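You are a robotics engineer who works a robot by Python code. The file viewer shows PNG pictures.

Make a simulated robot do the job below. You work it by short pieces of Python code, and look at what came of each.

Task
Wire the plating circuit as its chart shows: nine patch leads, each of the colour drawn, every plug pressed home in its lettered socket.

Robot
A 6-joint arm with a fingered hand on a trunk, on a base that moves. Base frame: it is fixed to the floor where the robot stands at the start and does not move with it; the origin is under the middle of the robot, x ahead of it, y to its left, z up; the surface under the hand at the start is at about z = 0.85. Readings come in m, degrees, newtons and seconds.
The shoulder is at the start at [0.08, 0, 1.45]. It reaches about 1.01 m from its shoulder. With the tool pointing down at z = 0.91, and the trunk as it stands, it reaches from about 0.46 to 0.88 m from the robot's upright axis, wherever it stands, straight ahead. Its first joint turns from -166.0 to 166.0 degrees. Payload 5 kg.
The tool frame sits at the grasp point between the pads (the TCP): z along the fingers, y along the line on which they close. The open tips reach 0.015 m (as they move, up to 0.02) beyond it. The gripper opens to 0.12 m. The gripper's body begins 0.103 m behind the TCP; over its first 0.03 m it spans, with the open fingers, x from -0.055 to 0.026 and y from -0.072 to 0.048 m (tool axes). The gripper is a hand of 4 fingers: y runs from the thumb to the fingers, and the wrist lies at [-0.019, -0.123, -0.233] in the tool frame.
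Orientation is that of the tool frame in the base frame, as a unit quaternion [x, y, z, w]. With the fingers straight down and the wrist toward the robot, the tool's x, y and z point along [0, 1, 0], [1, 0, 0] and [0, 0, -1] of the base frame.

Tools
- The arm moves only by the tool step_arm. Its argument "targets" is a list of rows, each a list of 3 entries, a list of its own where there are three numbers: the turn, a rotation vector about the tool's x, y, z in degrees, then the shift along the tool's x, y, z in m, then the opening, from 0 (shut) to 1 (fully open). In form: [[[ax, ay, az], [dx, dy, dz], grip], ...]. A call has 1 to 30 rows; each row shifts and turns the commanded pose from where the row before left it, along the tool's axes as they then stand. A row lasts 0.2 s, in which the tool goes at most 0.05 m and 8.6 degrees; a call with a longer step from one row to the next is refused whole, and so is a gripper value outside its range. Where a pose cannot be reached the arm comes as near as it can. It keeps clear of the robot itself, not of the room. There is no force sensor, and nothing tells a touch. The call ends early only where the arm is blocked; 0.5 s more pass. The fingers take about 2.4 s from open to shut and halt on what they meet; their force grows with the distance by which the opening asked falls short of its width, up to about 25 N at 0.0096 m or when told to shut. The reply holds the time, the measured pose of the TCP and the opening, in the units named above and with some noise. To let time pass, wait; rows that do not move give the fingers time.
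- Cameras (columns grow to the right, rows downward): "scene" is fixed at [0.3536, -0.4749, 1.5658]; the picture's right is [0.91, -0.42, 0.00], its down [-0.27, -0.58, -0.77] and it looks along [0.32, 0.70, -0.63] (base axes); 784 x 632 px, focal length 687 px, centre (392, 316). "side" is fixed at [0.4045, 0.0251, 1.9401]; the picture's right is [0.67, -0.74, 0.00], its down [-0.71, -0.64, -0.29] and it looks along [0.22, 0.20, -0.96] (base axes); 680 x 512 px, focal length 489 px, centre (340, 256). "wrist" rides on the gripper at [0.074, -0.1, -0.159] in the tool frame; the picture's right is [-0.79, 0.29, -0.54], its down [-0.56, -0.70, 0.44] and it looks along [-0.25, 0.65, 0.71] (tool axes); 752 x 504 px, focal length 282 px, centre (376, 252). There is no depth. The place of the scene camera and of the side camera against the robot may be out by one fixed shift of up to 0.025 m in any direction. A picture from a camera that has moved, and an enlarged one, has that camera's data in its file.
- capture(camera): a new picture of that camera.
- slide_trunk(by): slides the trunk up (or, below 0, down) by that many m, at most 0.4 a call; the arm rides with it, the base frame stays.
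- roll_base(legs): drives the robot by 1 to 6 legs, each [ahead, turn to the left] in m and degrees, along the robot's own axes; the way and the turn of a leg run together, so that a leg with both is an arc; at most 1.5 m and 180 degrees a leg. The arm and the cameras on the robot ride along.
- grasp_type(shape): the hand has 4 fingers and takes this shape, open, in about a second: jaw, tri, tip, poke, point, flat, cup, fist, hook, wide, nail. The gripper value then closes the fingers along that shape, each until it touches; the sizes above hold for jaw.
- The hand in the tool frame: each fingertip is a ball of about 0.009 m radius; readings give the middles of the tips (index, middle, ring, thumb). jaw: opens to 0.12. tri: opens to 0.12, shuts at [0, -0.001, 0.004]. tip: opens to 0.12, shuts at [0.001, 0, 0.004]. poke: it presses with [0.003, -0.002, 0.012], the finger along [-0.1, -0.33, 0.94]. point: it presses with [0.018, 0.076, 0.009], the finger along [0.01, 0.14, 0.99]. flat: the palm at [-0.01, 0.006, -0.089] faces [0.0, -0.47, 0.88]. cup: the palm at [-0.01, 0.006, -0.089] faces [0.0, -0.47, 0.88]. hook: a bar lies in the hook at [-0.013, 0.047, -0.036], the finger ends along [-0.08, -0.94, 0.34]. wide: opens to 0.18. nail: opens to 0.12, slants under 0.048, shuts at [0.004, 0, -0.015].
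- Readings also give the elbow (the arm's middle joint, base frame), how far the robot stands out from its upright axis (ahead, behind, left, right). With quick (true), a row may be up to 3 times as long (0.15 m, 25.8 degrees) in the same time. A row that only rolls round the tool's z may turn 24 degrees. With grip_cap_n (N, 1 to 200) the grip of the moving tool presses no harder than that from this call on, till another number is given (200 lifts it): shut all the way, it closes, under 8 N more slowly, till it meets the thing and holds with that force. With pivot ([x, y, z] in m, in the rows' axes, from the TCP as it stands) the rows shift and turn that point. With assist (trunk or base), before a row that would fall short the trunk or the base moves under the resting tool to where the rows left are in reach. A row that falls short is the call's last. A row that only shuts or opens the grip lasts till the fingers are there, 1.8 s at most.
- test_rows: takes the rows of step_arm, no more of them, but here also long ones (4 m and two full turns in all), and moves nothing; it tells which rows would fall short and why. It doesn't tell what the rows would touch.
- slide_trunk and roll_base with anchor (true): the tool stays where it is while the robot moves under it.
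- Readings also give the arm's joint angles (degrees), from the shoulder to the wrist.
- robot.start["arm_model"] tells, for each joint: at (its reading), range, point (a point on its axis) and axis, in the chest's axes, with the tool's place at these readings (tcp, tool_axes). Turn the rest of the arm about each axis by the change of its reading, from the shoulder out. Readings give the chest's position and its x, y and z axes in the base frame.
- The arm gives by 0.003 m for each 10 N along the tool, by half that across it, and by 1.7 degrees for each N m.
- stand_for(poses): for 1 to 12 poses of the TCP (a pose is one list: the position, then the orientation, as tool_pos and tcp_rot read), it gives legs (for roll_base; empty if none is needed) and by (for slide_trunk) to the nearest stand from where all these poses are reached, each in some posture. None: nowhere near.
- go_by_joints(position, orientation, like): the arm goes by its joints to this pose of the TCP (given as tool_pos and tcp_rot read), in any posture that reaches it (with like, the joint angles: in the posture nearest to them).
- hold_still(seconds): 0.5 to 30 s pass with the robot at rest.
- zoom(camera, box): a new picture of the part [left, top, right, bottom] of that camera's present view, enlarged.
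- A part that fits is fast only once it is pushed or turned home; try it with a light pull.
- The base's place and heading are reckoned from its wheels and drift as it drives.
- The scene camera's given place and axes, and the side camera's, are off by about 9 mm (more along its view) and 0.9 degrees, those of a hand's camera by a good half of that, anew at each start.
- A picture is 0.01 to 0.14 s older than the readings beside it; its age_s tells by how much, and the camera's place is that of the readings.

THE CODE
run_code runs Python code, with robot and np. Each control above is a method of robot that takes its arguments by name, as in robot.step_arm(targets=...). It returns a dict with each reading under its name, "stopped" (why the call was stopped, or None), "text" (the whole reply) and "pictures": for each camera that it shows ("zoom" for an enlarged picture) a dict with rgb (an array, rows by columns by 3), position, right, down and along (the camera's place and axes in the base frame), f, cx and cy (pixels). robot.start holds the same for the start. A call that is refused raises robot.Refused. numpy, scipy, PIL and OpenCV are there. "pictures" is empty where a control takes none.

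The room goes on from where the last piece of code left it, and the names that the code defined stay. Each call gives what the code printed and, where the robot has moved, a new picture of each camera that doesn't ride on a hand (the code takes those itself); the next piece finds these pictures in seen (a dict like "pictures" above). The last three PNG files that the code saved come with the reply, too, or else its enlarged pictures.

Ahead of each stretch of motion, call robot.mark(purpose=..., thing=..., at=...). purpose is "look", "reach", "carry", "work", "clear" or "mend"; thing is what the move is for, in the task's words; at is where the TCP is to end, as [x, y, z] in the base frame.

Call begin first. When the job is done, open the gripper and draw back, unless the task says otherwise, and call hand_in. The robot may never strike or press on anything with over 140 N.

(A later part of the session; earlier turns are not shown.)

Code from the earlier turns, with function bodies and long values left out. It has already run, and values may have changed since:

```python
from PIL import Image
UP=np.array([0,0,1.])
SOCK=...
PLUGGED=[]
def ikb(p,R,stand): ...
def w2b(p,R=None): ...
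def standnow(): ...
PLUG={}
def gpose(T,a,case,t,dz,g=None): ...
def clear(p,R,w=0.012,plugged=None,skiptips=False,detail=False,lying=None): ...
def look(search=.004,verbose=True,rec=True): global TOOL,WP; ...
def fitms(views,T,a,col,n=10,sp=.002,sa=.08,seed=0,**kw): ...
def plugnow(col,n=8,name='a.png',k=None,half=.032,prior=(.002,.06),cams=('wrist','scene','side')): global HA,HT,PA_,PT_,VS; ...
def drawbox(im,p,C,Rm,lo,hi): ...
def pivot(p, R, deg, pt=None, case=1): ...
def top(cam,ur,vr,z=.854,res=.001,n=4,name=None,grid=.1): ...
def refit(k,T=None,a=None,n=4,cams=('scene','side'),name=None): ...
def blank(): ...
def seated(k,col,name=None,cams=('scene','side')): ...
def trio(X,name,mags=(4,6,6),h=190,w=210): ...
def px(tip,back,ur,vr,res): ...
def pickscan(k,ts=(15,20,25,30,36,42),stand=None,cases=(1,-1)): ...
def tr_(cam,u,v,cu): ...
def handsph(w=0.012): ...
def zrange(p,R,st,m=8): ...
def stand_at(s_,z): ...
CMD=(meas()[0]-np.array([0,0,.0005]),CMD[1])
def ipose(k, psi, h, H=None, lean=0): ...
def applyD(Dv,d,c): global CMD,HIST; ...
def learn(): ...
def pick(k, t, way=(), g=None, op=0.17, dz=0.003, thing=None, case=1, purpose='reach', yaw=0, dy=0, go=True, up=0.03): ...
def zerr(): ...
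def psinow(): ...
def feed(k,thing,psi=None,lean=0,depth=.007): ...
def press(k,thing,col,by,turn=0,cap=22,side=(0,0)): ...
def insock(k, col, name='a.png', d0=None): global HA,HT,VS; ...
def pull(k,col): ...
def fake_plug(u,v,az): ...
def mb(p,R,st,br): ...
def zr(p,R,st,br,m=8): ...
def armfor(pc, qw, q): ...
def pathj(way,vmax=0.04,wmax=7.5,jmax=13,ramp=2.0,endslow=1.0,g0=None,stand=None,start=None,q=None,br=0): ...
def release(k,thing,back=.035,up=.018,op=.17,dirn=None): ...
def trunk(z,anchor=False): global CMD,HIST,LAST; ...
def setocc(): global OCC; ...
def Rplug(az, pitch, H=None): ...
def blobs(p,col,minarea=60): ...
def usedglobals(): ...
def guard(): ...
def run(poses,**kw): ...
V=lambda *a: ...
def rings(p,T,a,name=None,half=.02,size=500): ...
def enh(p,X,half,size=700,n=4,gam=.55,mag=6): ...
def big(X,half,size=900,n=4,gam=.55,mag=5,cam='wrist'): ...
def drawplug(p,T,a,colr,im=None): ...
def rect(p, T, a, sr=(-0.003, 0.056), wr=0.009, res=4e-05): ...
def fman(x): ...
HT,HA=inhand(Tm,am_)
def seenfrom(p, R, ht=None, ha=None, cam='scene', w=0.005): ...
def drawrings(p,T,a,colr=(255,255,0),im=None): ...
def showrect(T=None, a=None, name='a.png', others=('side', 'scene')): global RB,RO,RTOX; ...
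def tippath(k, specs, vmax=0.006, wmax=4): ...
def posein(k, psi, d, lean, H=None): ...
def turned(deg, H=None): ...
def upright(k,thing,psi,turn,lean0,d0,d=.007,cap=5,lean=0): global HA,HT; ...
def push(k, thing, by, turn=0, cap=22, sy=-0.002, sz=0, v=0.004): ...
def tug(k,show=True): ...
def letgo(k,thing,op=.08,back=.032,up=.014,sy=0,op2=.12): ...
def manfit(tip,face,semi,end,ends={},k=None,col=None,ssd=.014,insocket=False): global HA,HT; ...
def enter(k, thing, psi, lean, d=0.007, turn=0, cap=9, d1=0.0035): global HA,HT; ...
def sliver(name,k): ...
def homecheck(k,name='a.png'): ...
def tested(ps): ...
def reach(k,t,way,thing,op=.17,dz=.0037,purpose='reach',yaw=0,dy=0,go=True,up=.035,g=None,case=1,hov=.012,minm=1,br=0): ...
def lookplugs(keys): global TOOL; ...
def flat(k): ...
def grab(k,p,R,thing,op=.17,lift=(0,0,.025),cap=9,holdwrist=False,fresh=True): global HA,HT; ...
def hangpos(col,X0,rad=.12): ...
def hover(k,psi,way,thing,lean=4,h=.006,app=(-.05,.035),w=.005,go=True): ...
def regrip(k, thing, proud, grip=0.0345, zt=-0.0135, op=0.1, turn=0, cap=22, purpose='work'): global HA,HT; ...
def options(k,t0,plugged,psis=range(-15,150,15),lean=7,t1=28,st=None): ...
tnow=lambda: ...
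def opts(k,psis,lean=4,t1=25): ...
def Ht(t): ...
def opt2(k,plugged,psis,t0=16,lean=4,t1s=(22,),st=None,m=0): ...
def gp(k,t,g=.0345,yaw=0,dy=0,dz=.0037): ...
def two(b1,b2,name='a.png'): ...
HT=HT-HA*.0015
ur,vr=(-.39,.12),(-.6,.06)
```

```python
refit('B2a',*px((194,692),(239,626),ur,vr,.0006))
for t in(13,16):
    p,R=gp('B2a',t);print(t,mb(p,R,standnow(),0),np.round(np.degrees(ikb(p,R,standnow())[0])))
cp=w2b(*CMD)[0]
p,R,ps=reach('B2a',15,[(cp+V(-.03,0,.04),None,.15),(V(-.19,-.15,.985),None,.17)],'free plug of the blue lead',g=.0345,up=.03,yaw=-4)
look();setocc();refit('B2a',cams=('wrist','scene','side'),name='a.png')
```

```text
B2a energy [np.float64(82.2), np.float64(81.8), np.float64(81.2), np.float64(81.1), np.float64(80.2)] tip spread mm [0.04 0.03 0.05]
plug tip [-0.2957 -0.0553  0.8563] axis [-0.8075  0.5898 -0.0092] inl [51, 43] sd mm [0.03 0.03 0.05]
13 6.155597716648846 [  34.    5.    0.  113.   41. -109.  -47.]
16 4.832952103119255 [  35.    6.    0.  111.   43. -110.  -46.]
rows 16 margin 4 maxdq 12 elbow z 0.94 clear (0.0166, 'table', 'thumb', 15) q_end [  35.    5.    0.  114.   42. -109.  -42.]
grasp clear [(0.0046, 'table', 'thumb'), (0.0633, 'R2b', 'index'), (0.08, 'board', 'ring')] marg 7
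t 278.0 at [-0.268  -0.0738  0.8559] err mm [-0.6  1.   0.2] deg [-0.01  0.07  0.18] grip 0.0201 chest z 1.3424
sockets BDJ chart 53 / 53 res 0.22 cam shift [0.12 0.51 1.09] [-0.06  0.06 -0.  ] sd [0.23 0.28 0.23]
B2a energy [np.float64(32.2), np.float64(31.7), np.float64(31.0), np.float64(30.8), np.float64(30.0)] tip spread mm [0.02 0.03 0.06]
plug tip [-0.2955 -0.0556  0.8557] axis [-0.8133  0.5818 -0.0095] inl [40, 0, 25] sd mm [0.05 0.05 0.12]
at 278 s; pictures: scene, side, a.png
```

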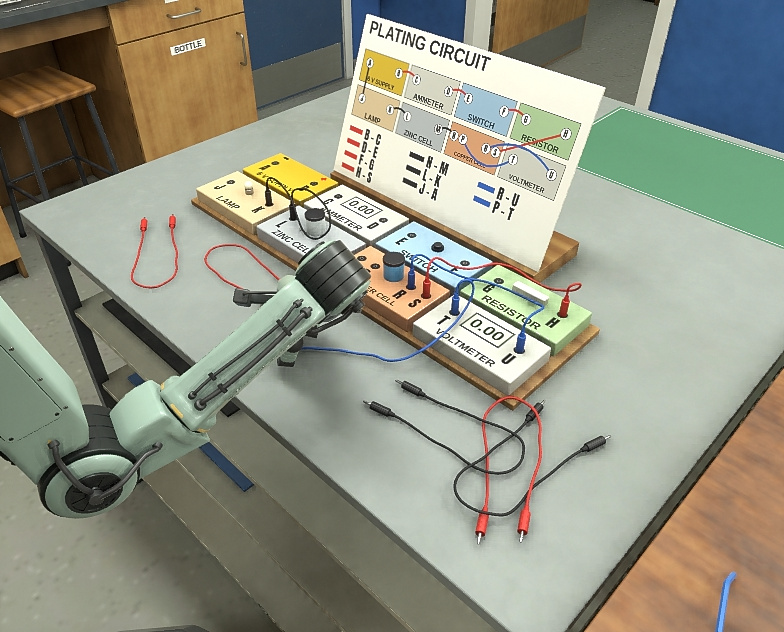

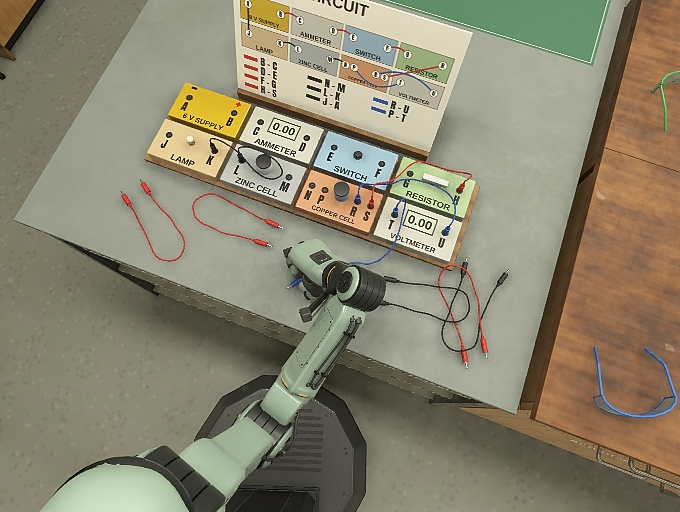

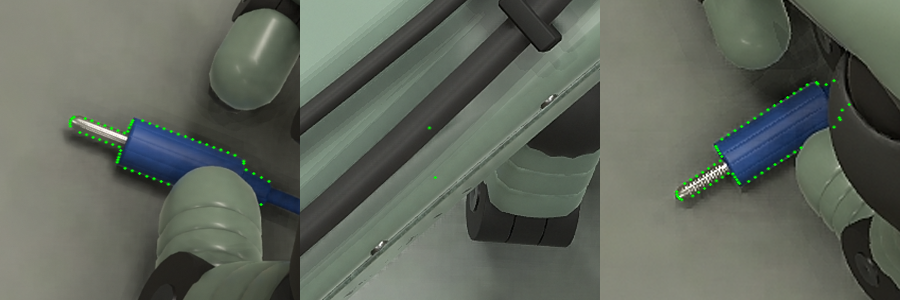

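```python
p,R=gp('B2a',15,.0345,-4,0,dz=.0032)
grab('B2a',p,R,'blue lead to socket P',lift=(.005,-.002,.02),fresh=False,holdwrist=True)
```

```text
corr mm [ 0.3 -0.  -0.7]
t 280.3 at [-0.2665 -0.0759  0.8436] err mm [ 0.2 -1.2  1.1] deg [-0.2   0.13  0.05] grip 0.0066 chest z 1.3424
[0.0041, 0.0109, -0.0142] [0.0031, -0.0146, -0.0169] tips z [0.8583 0.8608]
t 281.6 at [-0.2626 -0.0772  0.8634] err mm [-0.9 -0.5  0.8] deg [0.08 0.3  0.1 ] grip 0.0054 chest z 1.3424
[0.0049, 0.0101, -0.0149] [0.0032, -0.0143, -0.0172]
sockets BJ chart 66 / 66 res 0.15 cam shift [-0.91  2.47 -0.09] [-0.03 -0.04 -0.01] sd [0.33 0.43 0.22]
expected semi px 11 end px {'side': array([340., 632.]), 'scene': array([848., 676.])}
at 282 s; pictures: scene, side, a.png
```

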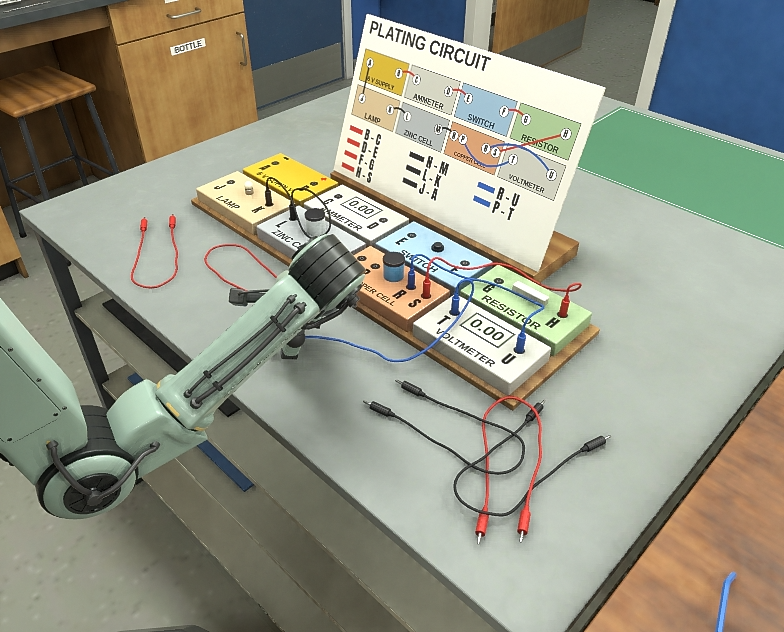

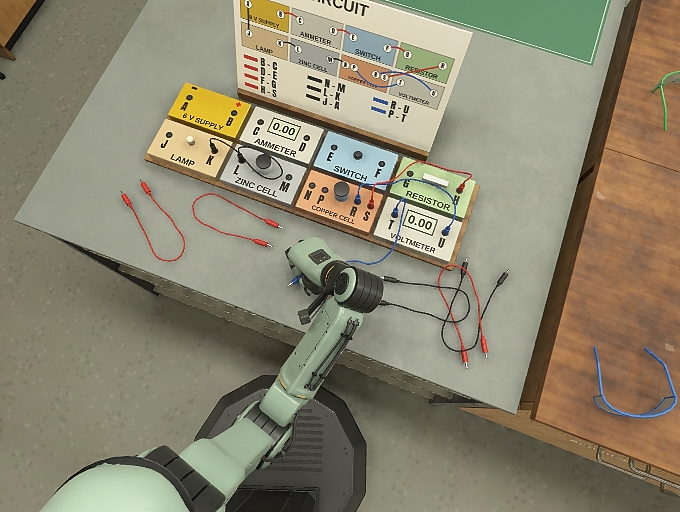

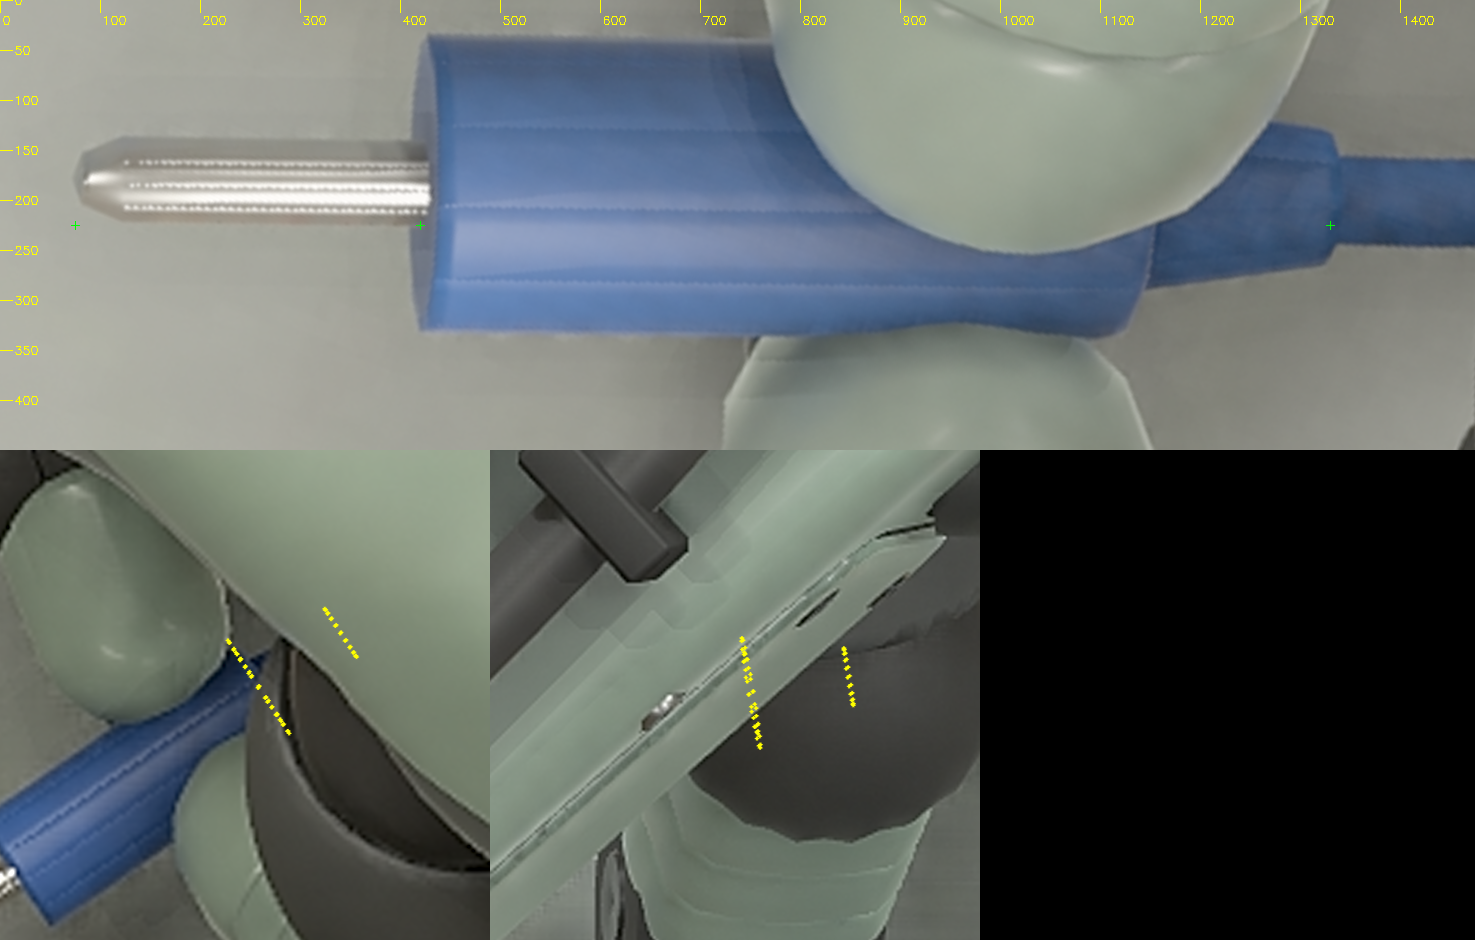

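```python
T_,a_=manfit((79,178),(424,183),13,(1328,197),col='B');PLUG.pop('B2a');print(PLUG.keys())
opts('P',(35,40,45,50,55),t1=22)
hover('P',44,[(V(-.22,-.07,.93),None,0)],'blue lead to socket P',app=(-.05,.04))
```

```text
res max 1.4 [28, 0] in hand [ 0.0369 -0.0049 -0.0027] [ 0.9616 -0.0888  0.2599] t=15.1 tips [12.4 13.6] sd [0.3 0.3 0.7] 
dict_keys(['R1a', 'R1b', 'R2a', 'R2b'])
35 [(0.0098, 'cu', 'thumb'), (0.0213, 'R2b', 'cam')] [(0.0118, 'cu', 'thumb'), (0.0183, 'R2b', 'cam')] 44 43
40 [(0.0082, 'cu', 'thumb'), (0.0218, 'mod', 'thumb')] [(0.0102, 'cu', 'thumb'), (0.0214, 'table', 'cam')] 40 40
45 [(0.0066, 'cu', 'thumb'), (0.0218, 'mod', 'thumb')] [(0.0086, 'cu', 'thumb'), (0.0214, 'table', 'cam')] 37 37
50 [(0.0047, 'cu', 'thumb'), (0.0218, 'mod', 'thumb')] [(0.0066, 'cu', 'thumb'), (0.0214, 'table', 'cam')] 35 35
55 [(0.0025, 'cu', 'thumb'), (0.0218, 'mod', 'thumb')] [(0.0043, 'cu', 'thumb'), (0.0214, 'table', 'cam')] 33 33
rows 15 margin 8 maxdq 8 elbow z 0.93 clear (0.0083, 'cu', 'thumb', 14) q_end [  2.   3.   0. 106. -39. -39. -37.]
t 285.0 at [-0.0431 -0.0642  0.933 ] err mm [0.4 0.1 2.3] deg [-0.22  0.    0.28] grip 0.0054 chest z 1.3424
sockets - chart 41 / 41 res 0.20 cam shift [-0.78  0.97  0.78] [ 0.04 -0.04 -0.16] sd [0.44 0.54 0.34]
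expected semi px 13 end px {'side': array([249., 642.]), 'scene': array([742., 600.])}
at 285 s; pictures: scene, side, a.png
```

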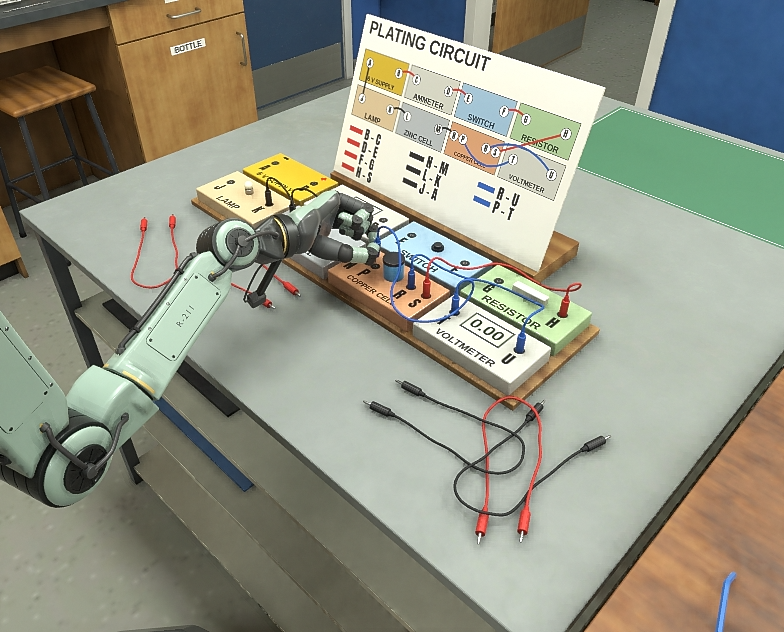

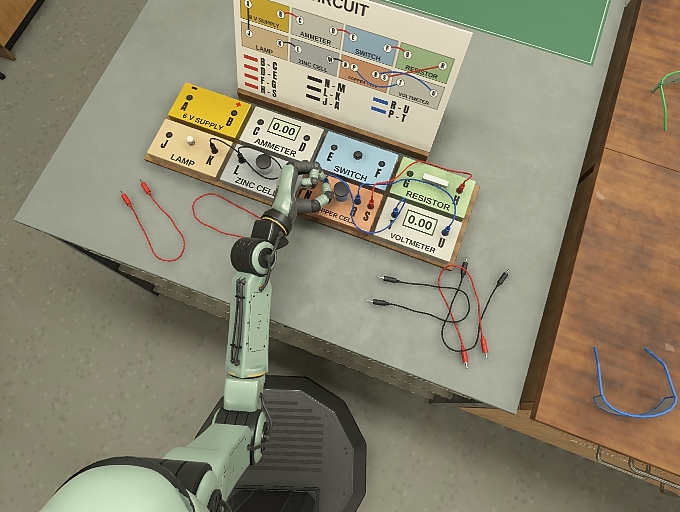

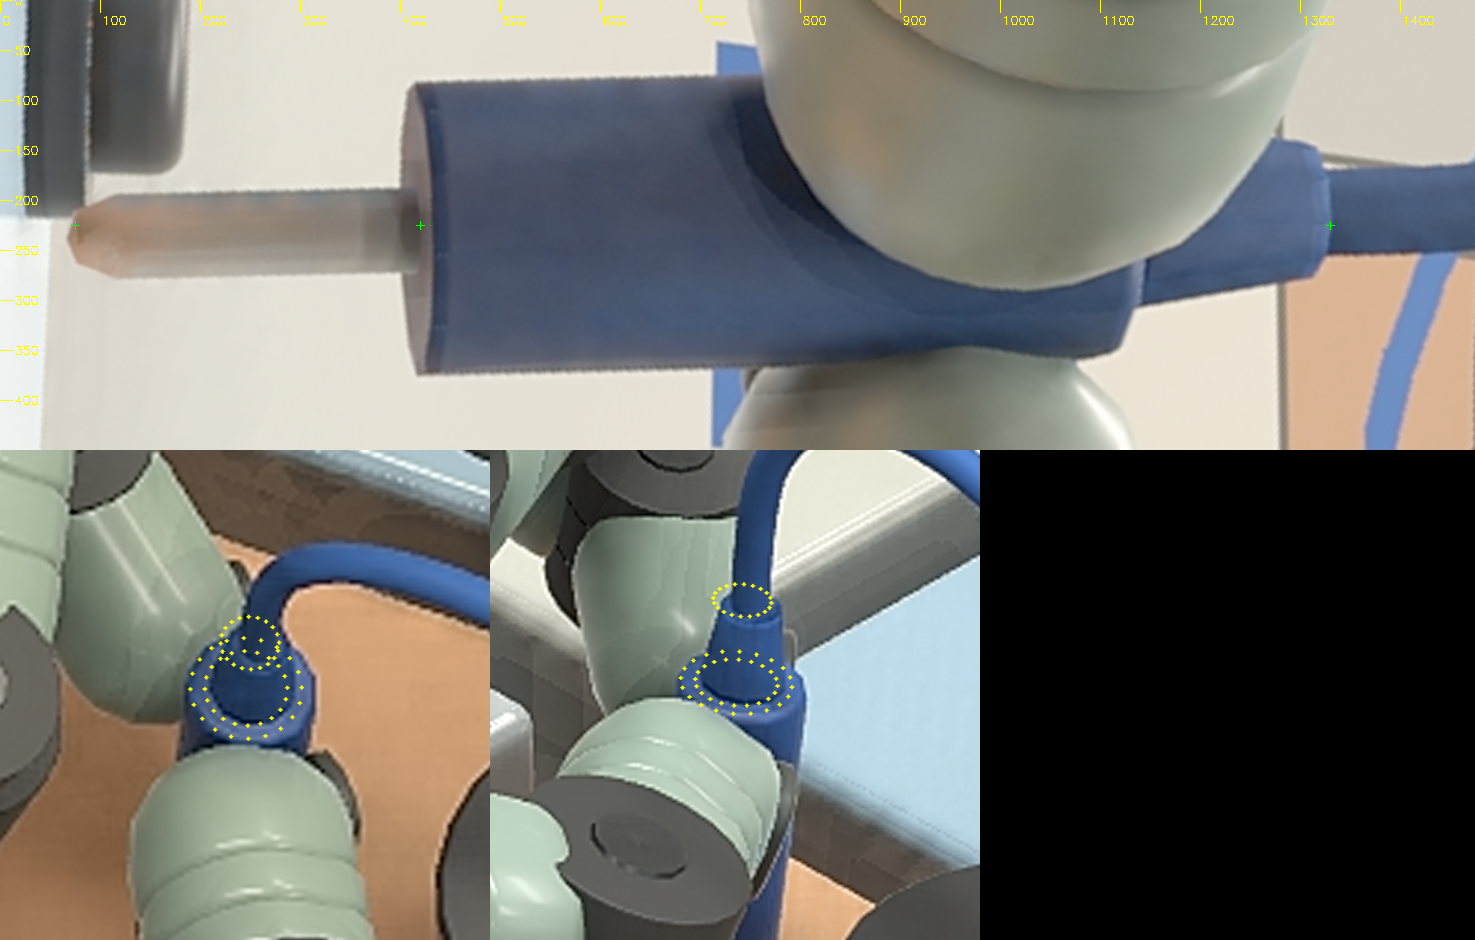

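```python
T_,a_=manfit((72,237),(417,230),16,(1316,211),{'side':(260,645),'scene':(752,606)},k='P',col='B')
enter('P','blue plug into socket P',44,3,d=.0055,turn=20-tnow())
```

```text
res max 1.5 [18, 19] in hand [ 0.0373 -0.005  -0.0037] [ 0.9707 -0.0859  0.2246] t=13.0 tips [12.6 13.6] sd [0.4 0.1 0.1] ('rel', array([-0.74, -0.03,  7.85]), 'lean', array([-4.1,  4.4]))
rows 8 margin 37 maxdq 4 elbow z 0.94 clear (0.0085, 'cu', 'thumb', 0) q_end [  2.   3.   0. 105. -39. -38. -36.]
t 286.8 at [-0.0461 -0.0619  0.9198] err mm [-0.8 -0.5  2.1] deg [ 0.18 -0.3  -0.19] grip 0.0054 chest z 1.3424
give mm 0.1 [0.0049, 0.0101, -0.0149] [0.0032, -0.0143, -0.0172]
sockets - chart 34 / 34 res 0.17 cam shift [ 0.44 -0.08  1.42] [-0.11 -0.01 -0.  ] sd [0.47 0.59 0.35]
rel if unslipped [-0.72  0.55 -4.63] [0.3 0.2]
expected semi px -4 end px {'side': array([242., 646.]), 'scene': array([734., 601.])}
at 287 s; pictures: scene, side, a.png
```

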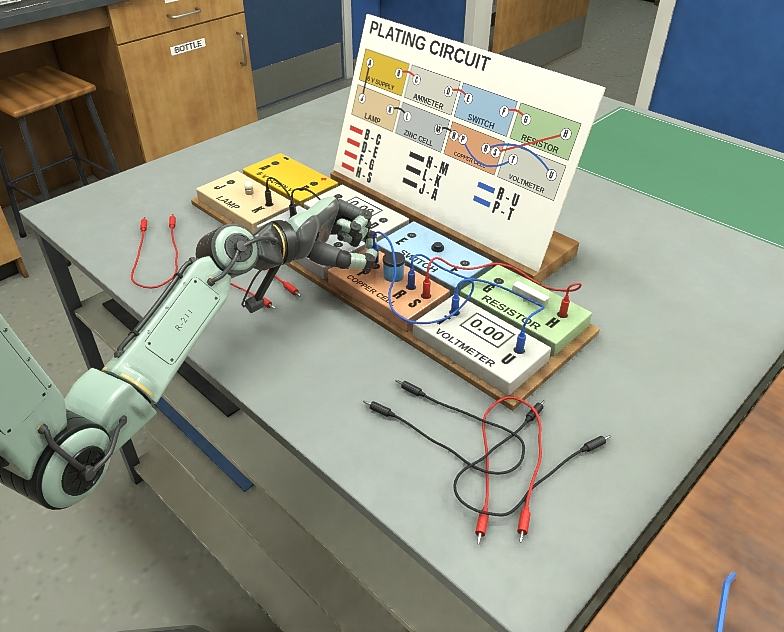

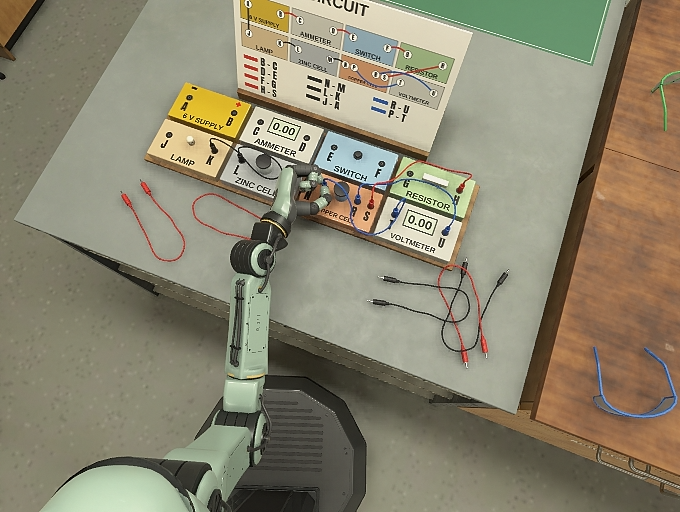

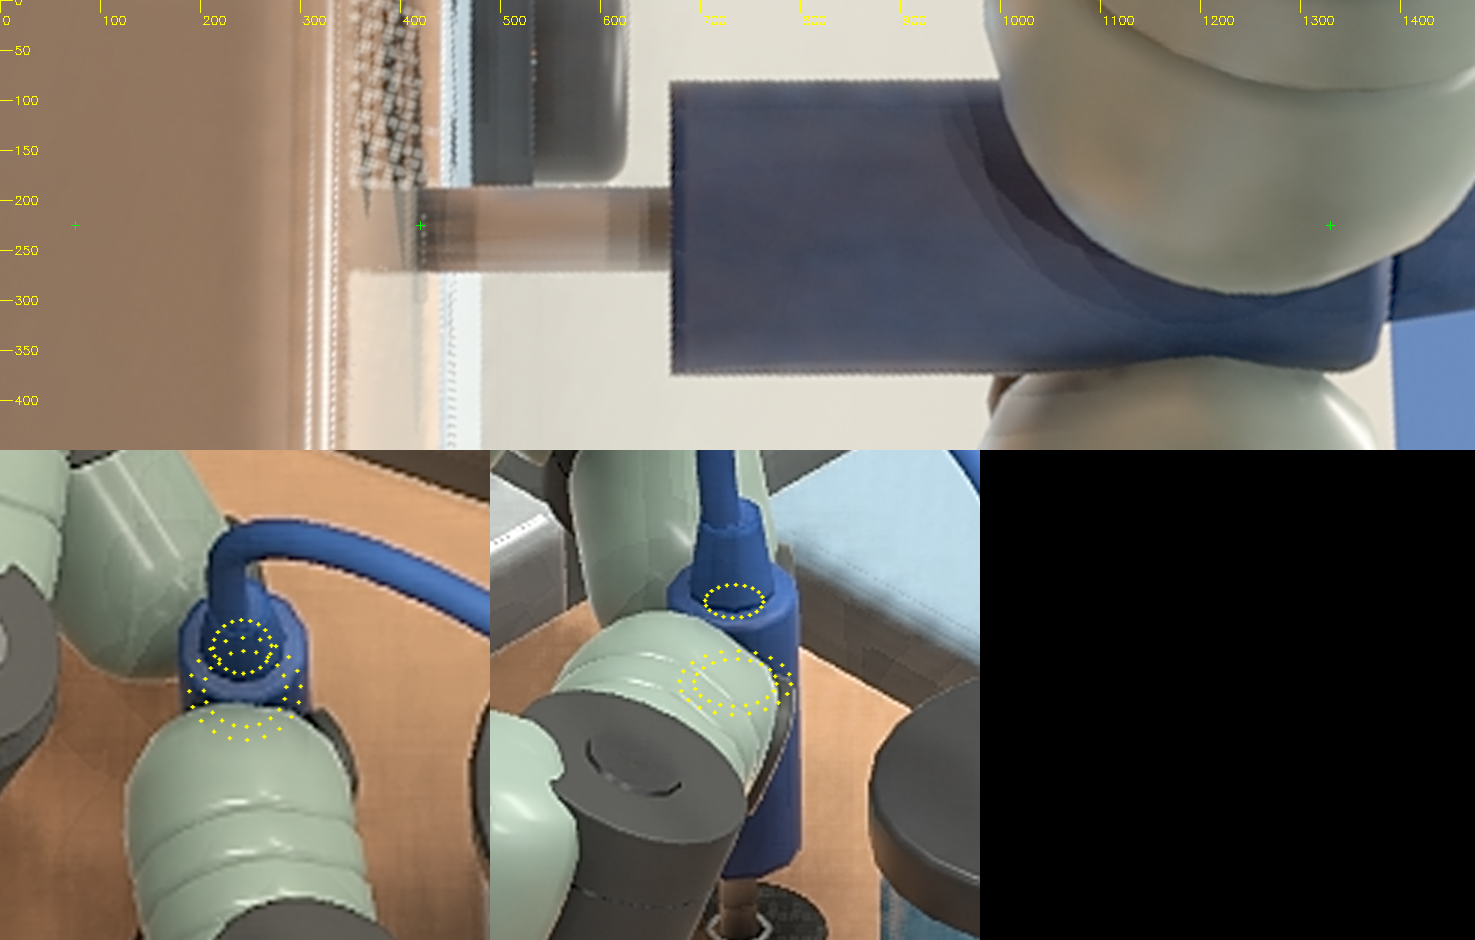

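```python
HT=HT-HA*.0008
push('P','press the blue plug home in socket P',.0158,turn=2,sz=0,sy=-.0012)
look();showrect(SOCK['P']-UP*.0138,-UP,others=());Image.open('a.png').crop((0,0,1475,450)).save('a.png')
```

```text
rows 7 margin 37 maxdq 0 elbow z 0.94 clear (0.0028, 'mod', 'thumb', 6) q_end [  3.   3.   0. 104. -37. -38. -36.]
cam [(0.0175, 'table', 'cam')]
t 288.4 at [-0.0476 -0.0617  0.9048] err mm [-1.4  0.4  3.3] deg [ 0.03 -0.    0.12] grip 0.0032 chest z 1.341
give mm 1.2 [0.0041, 0.0097, -0.0139] [0.0003, -0.0132, -0.0176]
sockets - chart 27 / 27 res 0.16 cam shift [ 1.3  -0.34  1.21] [-0.05 -0.07  0.02] sd [0.6  0.65 0.38]
expected semi px 1 end px {}
at 288 s; pictures: scene, side, a.png
```

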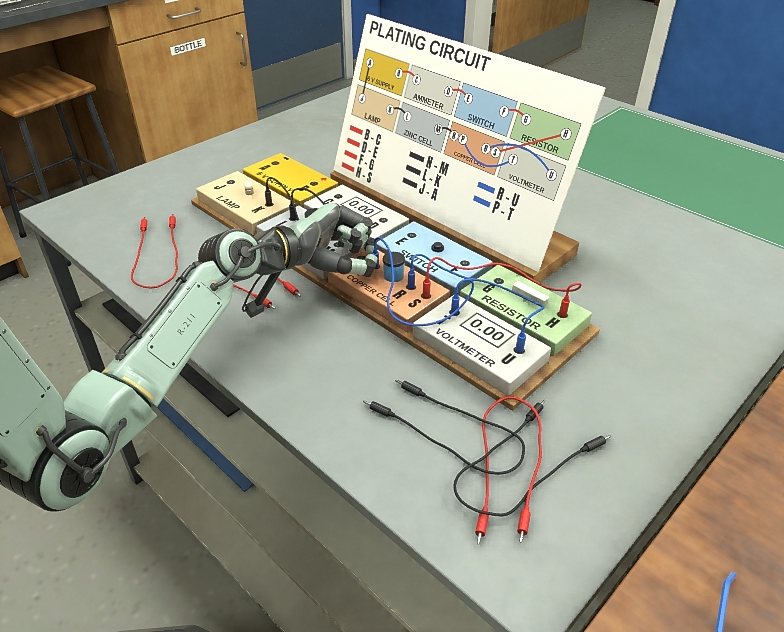

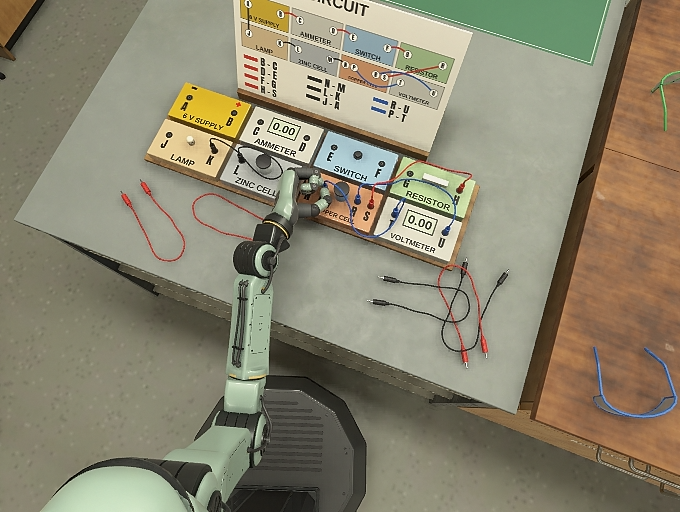

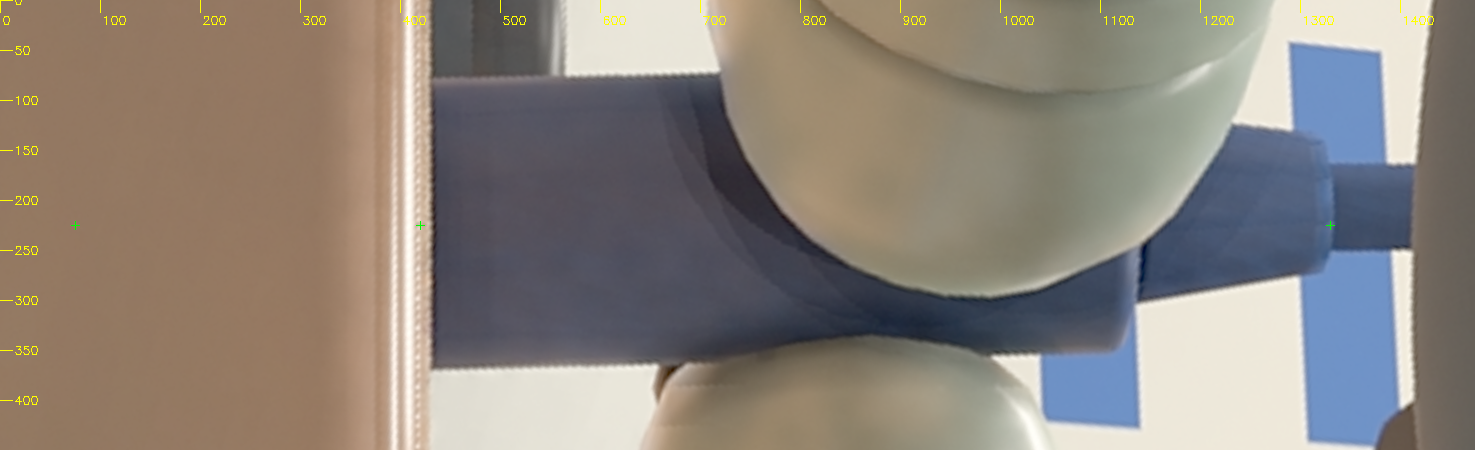

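```python
push('P','press the blue plug home in socket P',.0015,sy=.0005)
tug('P',show=False);homecheck('P','b.png')
OCC=None;ur,vr=(-.38,-.02),(-.6,-.14)
o=top('scene',ur,vr,res=.0005,name='a.png')
```

```text
rows 2 margin 38 maxdq 1 elbow z 0.94 clear (0.0013, 'mod', 'thumb', 1) q_end [  3.   3.   0. 104. -37. -38. -36.]
cam [(0.016, 'table', 'cam')]
t 288.8 at [-0.0476 -0.0615  0.9048] err mm [-1.8  0.3  4.8] deg [ 0.03 -0.    0.12] grip 0.0032 chest z 1.3411
give mm 1.5 [0.0041, 0.0097, -0.0139] [0.0003, -0.0132, -0.0176]
t 289.7 at [-0.0476 -0.0615  0.9052] err mm [-1.8  0.3 -0.4] deg [0.07 0.35 0.17] grip 0.0025 chest z 1.341
hand rose mm 0.4 [0.0041, 0.0097, -0.0139] [0.0008, -0.0129, -0.0172]
sockets - chart 28 / 28 res 0.19 cam shift [-0.46  0.1   1.82] [ 0.04  0.05 -0.15] sd [0.6  0.68 0.39]
expected semi px -0 end px {}
at 290 s; pictures: scene, side, b.png, a.png
```

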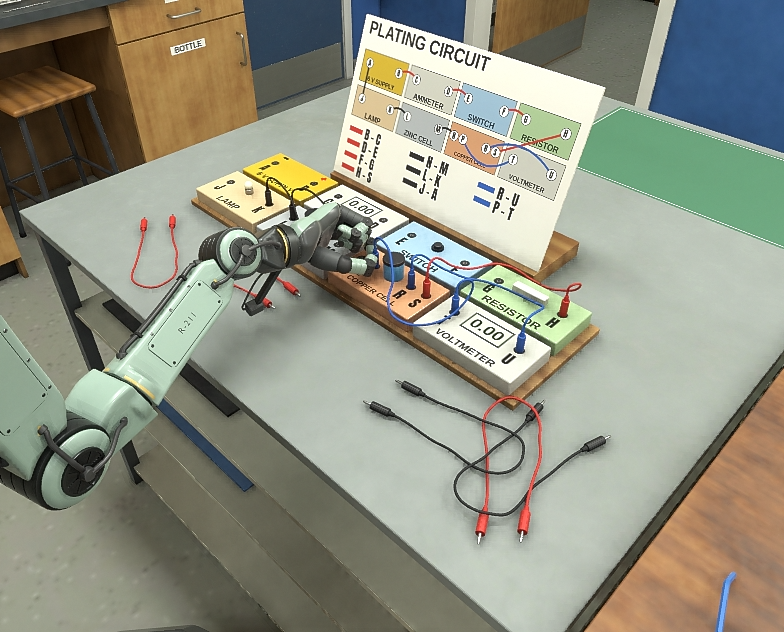

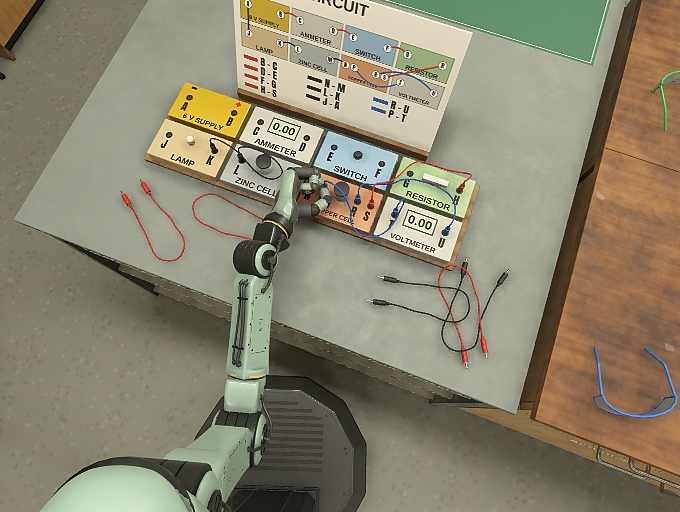

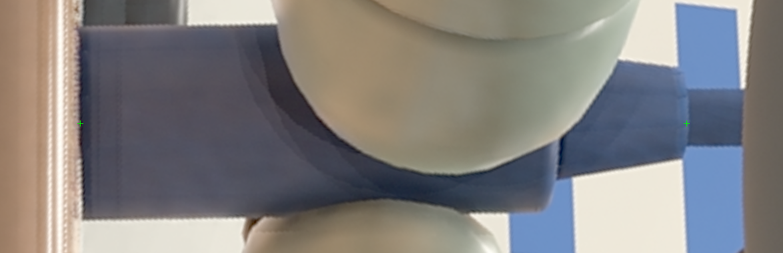

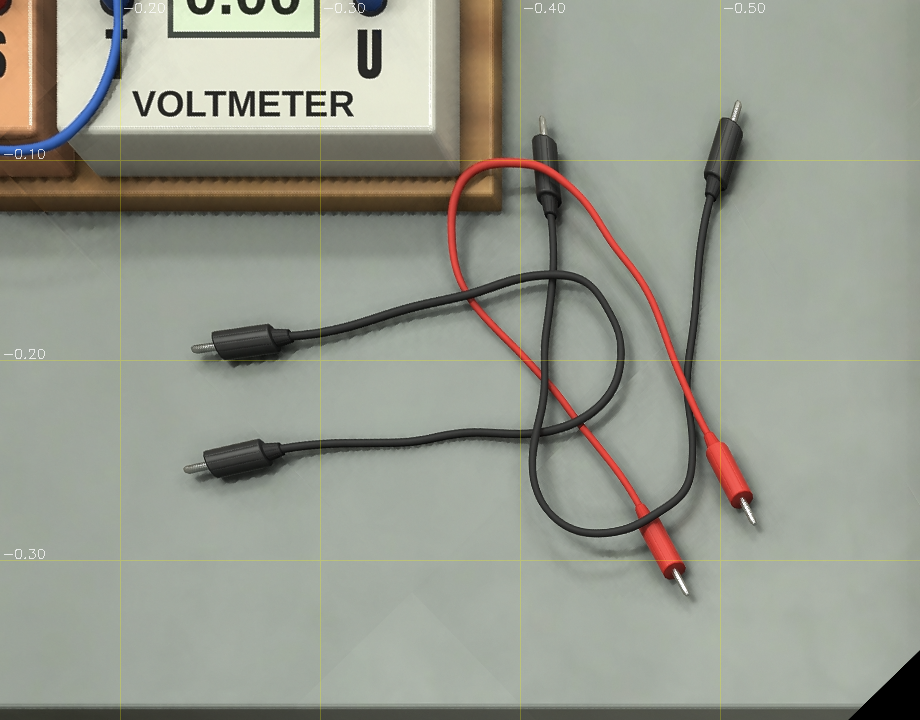

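```python
for k,tp,bk in(('K2a',(191,349),(290,337)),('K2b',(184,469),(285,450)),('R4a',(689,596),(640,505)),('R4b',(756,524),(709,433)),('K3a',(542,116),(552,215)),('K3b',(739,100),(712,197))):
    refit(k,*px(tp,bk,ur,vr,.0005))
for k in('R1a','R1b','R2a','R2b'): refit(k)
blank();st=standnow()
for k in PLUG:
  for case in(1,-1):
    T,a=flat(k);p,R=gpose(T,a,case,15 if case>0 else 8,.0035,.034);so=ikb(p,R,st);print(k,case,zr(p,R,st,0,4),np.round(np.degrees(so[0])) if so else None,clear(p,R,.02,skiptips=True,detail=True,lying={kk:v for kk,v in PLUG.items() if kk!=k})[0])
front=list('LKRUSHTPNM')
opt2('J',front,range(30,140,15));opt2('A',front+['J'],range(30,140,15),t1s=(28,),lean=7)
```

```text
K2a energy [np.float64(60.7), np.float64(60.6), np.float64(60.6), np.float64(60.5), np.float64(60.5)] tip spread mm [0.08 0.02 0.07]
plug tip [-0.1967 -0.2375  0.8567] axis [-0.1442  0.9895  0.0039] inl [56, 38] sd mm [0.04 0.03 0.06]
K2b energy [np.float64(64.1), np.float64(62.4), np.float64(62.4), np.float64(61.4), np.float64(61.0)] tip spread mm [0.12 0.02 0.08]
plug tip [-0.2567 -0.2337  0.8566] axis [-0.2183  0.9759 -0.0018] inl [63, 49] sd mm [0.03 0.03 0.06]
R4a energy [np.float64(82.0), np.float64(81.3), np.float64(81.3), np.float64(81.2), np.float64(80.9)] tip spread mm [0.   0.01 0.04]
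plug tip [-0.3186 -0.4843  0.8559] axis [-0.8797 -0.4752 -0.0166] inl [58, 52] sd mm [0.04 0.02 0.08]
R4b energy [np.float64(93.1), np.float64(93.0), np.float64(92.9), np.float64(92.8), np.float64(92.7)] tip spread mm [0.   0.   0.04]
plug tip [-0.2834 -0.5177  0.8563] axis [-0.8888 -0.4583  0.0026] inl [60, 49] sd mm [0.04 0.02 0.08]
K3a energy [np.float64(57.4), np.float64(57.3), np.float64(57.2), np.float64(57.2), np.float64(57.2)] tip spread mm [0.   0.01 0.01]
plug tip [-0.0804 -0.4119  0.8562] axis [ 0.9963  0.0851 -0.0126] inl [44, 44] sd mm [0.04 0.02 0.06]
K3b energy [np.float64(72.3), np.float64(71.9), np.float64(71.0), np.float64(71.0), np.float64(70.9)] tip spread mm [0.01 0.05 0.03]
plug tip [-0.0728 -0.5101  0.8564] axis [ 0.9572 -0.2893 -0.0073] inl [59, 54] sd mm [0.04 0.02 0.05]
R1a energy [np.float64(81.4), np.float64(81.4), np.float64(81.4), np.float64(81.3), np.float64(81.3)] tip spread mm [0. 0. 0.]
plug tip [-0.174   0.3756  0.8563] axis [ 0.5526  0.8334 -0.0075] inl [52, 64] sd mm [0.04 0.07 0.09]
R1b energy [np.float64(80.7), np.float64(80.7), np.float64(80.7), np.float64(80.7), np.float64(80.6)] tip spread mm [0.   0.   0.01]
plug tip [-0.2172  0.4043  0.8563] axis [ 0.5524  0.8336 -0.008 ] inl [52, 63] sd mm [0.03 0.07 0.08]
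R2a energy [np.float64(33.3), np.float64(32.1), np.float64(32.0), np.float64(31.8), np.float64(31.6)] tip spread mm [0.41 0.53 0.49]
plug tip [-0.1647  0.0087  0.8544] axis [-0.0786 -0.9969 -0.0005] inl [50, 8] sd mm [0.12 0.17 0.17]
R2b energy [np.float64(7.7), np.float64(6.8), np.float64(6.7), np.float64(6.7), np.float64(6.4)] tip spread mm [0.09 0.24 0.13]
plug tip [-0.2148  0.0122  0.8558] axis [ 0.0446 -0.999  -0.0048] inl [34, 4] sd mm [0.15 0.21 0.21]
R1a 1 124-154 [-36.  29.   0.  78. -37. -91.  88.] (-0.0038, 'R1b', 'thumb')
R1a -1 124-136 [ -15.   53.    0.   35.   37.  -96. -114.] (0.0038, 'R1b', 'index')
R1b 1 124-154 [-41.  29.   0.  78. -38. -94.  92.] (0.004, 'R1a', 'index')
R1b -1 124-140 [ -19.   48.    0.   45.   38.  -97. -107.] (-0.003, 'R1a', 'thumb')
R2a 1 - [  -0.   48.    0.   43.    4. -130. -149.] (-0.0103, 'board', 'thumb')
R2a -1 124-156 [ -5.   9.   0. 110. -23. -89.  20.] (-0.0034, 'mod', 'index')
R2b 1 148-148 [  -4.   37.    0.   64.    2. -140. -153.] (0.0006, 'R2a', 'thumb')
R2b -1 124-156 [ -7.   2.   0. 119. -20. -89.  16.] (0.0054, 'table', 'thumb')
K2a 1 124-156 [ 54.  12.   0. 104.  34. -94. -29.] (0.0031, 'K2b', 'thumb')
K2a -1 150-150 [  33.   36.    0.   68.  -11. -140.  149.] (0.0054, 'table', 'thumb')
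K2b 1 126-156 [  59.    7.    0.  111.   38. -100.  -34.] (0.0044, 'table', 'thumb')
K2b -1 156-156 [  33.   27.    0.   84.  -18. -146.  139.] (0.0002, 'K2a', 'thumb')
R4a 1 - [  59.   45.    0.   49.    2. -133. -153.] (-0.0065, 'R4b', 'thumb')
R4a -1 124-156 [ 56.   7.   0. 113. -21. -88.  17.] (-0.0007, 'R4b', 'index')
R4b 1 - None (0.0035, 'R4a', 'index')
R4b -1 124-156 [ 57.  14.   0. 104. -21. -86.  18.] (-0.0017, 'R4a', 'thumb')
K3a 1 124-156 [ 41.  19.   0.  94. -27. -83.  64.] (-0.0124, 'board', 'thumb')
K3a -1 132-134 [  57.   57.    0.   28.   32. -104. -132.] (-0.0107, 'board', 'index')
K3b 1 124-154 [ 45.  30.   0.  76. -34. -86.  83.] (0.0044, 'table', 'thumb')
K3b -1 124-128 None (0.0054, 'table', 'thumb')
== J with LKRUSHTPNM
30 22 (0.0329, 'table', 'cam') (0.0256, 'table', 'cam') 124-128 124-128
45 22 (0.0329, 'table', 'cam') (0.0256, 'table', 'cam') 124-140 124-138
60 22 (0.0258, 'lamp', 'thumb') (0.0256, 'table', 'cam') 124-146 124-146
75 22 (0.0176, 'lamp', 'thumb') (0.0171, 'lamp', 'thumb') 124-152 124-150
90 22 (0.0109, 'lamp', 'thumb') (0.0093, 'lamp', 'thumb') 124-148 124-148
105 22 (0.0067, 'lamp', 'thumb') (0.0022, 'lamp', 'thumb') 124-146 124-146
== A with LKRUSHTPNMJ
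30 28 (0.0331, 'pJ', 'thumb') (0.0315, 'pJ', 'thumb') - -
45 28 (0.0243, 'pJ', 'thumb') (0.021, 'pJ', 'thumb') 124-126 124-126
60 28 (0.0152, 'pJ', 'palm') (0.0115, 'pJ', 'thumb') 124-136 124-136
75 28 (0.0071, 'pJ', 'palm') (0.0032, 'pJ', 'palm') 124-142 124-140
90 28 (0.004, 'mod', 'cam') (0.0015, 'pJ', 'palm') 124-142 124-142
105 28 (0.0023, 'mod', 'cam') (0.0022, 'pJ', 'palm') 124-140 124-140
135 28 (0.0023, 'mod', 'cam') (0.0044, 'mod', 'cam') 124-124 124-124
at 290 s; pictures: z.png
```

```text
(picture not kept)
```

```python
hd=letgo('P','blue plug in socket P',op=.09,sy=.0005,op2=.14,back=.032,up=.018);PLUGGED.append('P')
opt2('N',PLUGGED,range(10,90,10),t1s=(22,))
cp=w2b(*CMD)[0]
p,R,ps=reach('K2a',16,[(cp+V(-.04,.01,.04),None,.15),(V(-.18,-.15,.99),None,.16)],'black lead for N-M',g=.0345,op=.16,dy=.0005,up=.04)
look();setocc();refit('K2a',cams=('wrist','scene','side'),name='a.png')
```

```text
rows 5 margin 35 maxdq 2 elbow z 0.93 clear (0.0077, 'mod', 'thumb', 0) q_end [ -1.   2.   0. 109. -39. -44. -35.]
t 292.0 at [-0.0692 -0.0375  0.9241] err mm [-2.   0.5  0.5] deg [0.06 0.16 0.22] grip 0.016 chest z 1.3411
== N with LKRUSHTP
30 22 (0.0074, 'zinc', 'palm') (-0.0004, 'zinc', 'palm') 124-156 124-156
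40 22 (0.0145, 'pP', 'thumb') (0.0117, 'zinc', 'index') 124-156 124-156
50 22 (0.0114, 'pP', 'thumb') (0.0128, 'pP', 'thumb') 124-156 124-156
60 22 (0.0079, 'pP', 'thumb') (0.0089, 'pP', 'thumb') 124-156 124-156
70 22 (0.0036, 'pP', 'thumb') (0.0043, 'pP', 'thumb') 124-152 124-152
80 22 (-0.0005, 'pP', 'thumb') (-0.0004, 'pP', 'thumb') 124-152 124-152
rows 16 margin 7 maxdq 8 elbow z 0.93 clear (0.0165, 'table', 'thumb', 15) q_end [ 55.  12.   0. 105.  35. -96. -28.]
grasp clear [(0.0042, 'K2b', 'thumb'), (0.0045, 'table', 'thumb'), (0.0211, 'board', 'index')] marg 21
t 295.5 at [-0.1908 -0.2716  0.8563] err mm [-0.5 -0.7  0.5] deg [-0.07  0.13  0.04] grip 0.0182 chest z 1.3411
sockets DFMN chart 4 / 4 res 0.17 cam shift [-0.16  0.82  1.82] [-0.04  0.16 -0.04] sd [0.14 0.18 0.18]
K2a energy [np.float64(39.6), np.float64(39.5), np.float64(38.9), np.float64(38.5), np.float64(38.0)] tip spread mm [0.03 0.01 0.14]
plug tip [-0.1969 -0.2376  0.8565] axis [-0.1491  0.9888 -0.0028] inl [47, 2, 30] sd mm [0.06 0.04 0.13]
at 296 s; pictures: scene, side, a.png
```

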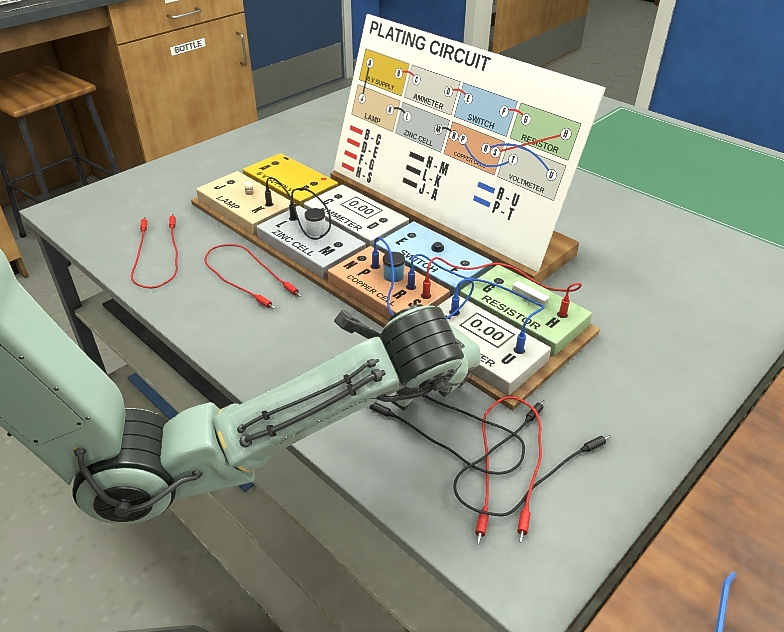

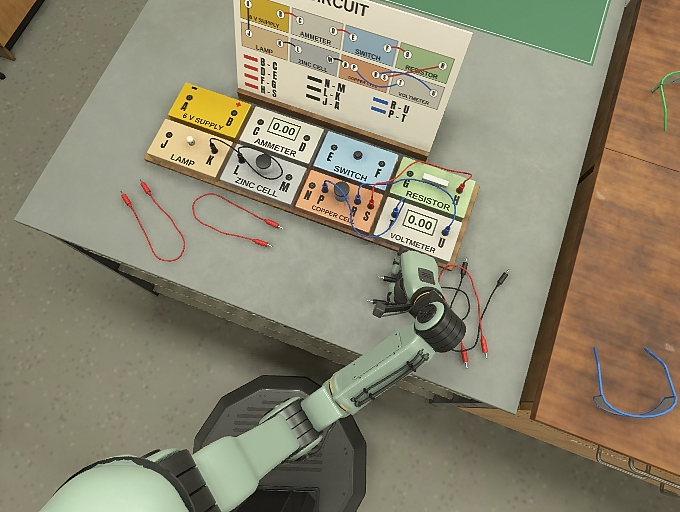

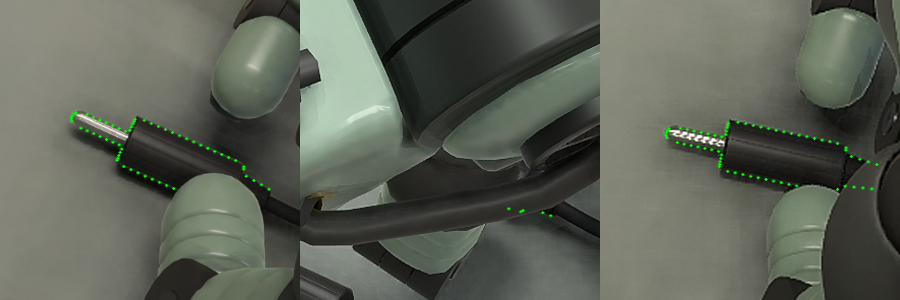

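```python
p,R=gp('K2a',16,.0345,0,0,dz=.0032)
grab('K2a',p,R,'black lead for N-M',op=.16,lift=(0,-.005,.02),fresh=False)
```

```text
corr mm [ 1.   0.9 -0.9]
t 297.9 at [-0.1909 -0.2704  0.8425] err mm [-1.  -0.3  0.1] deg [ 0.06  0.23 -0.23] grip 0.0052 chest z 1.3411
[0.0044, 0.0106, -0.0142] [0.0028, -0.015, -0.0164] tips z [0.8573 0.859 ]
t 299.3 at [-0.1904 -0.2743  0.8631] err mm [-0.6  0.8  0.8] deg [ 0.06  0.23 -0.23] grip 0.004 chest z 1.3411
[0.0052, 0.0095, -0.0145] [0.0037, -0.0137, -0.0167]
sockets DEMN chart 4 / 4 res 0.22 cam shift [0.08 0.92 0.6 ] [-0.03 -0.04 -0.1 ] sd [0.15 0.25 0.25]
expected semi px 6 end px {'side': array([357., 719.]), 'scene': array([830., 743.])}
at 299 s; pictures: scene, side, a.png
```

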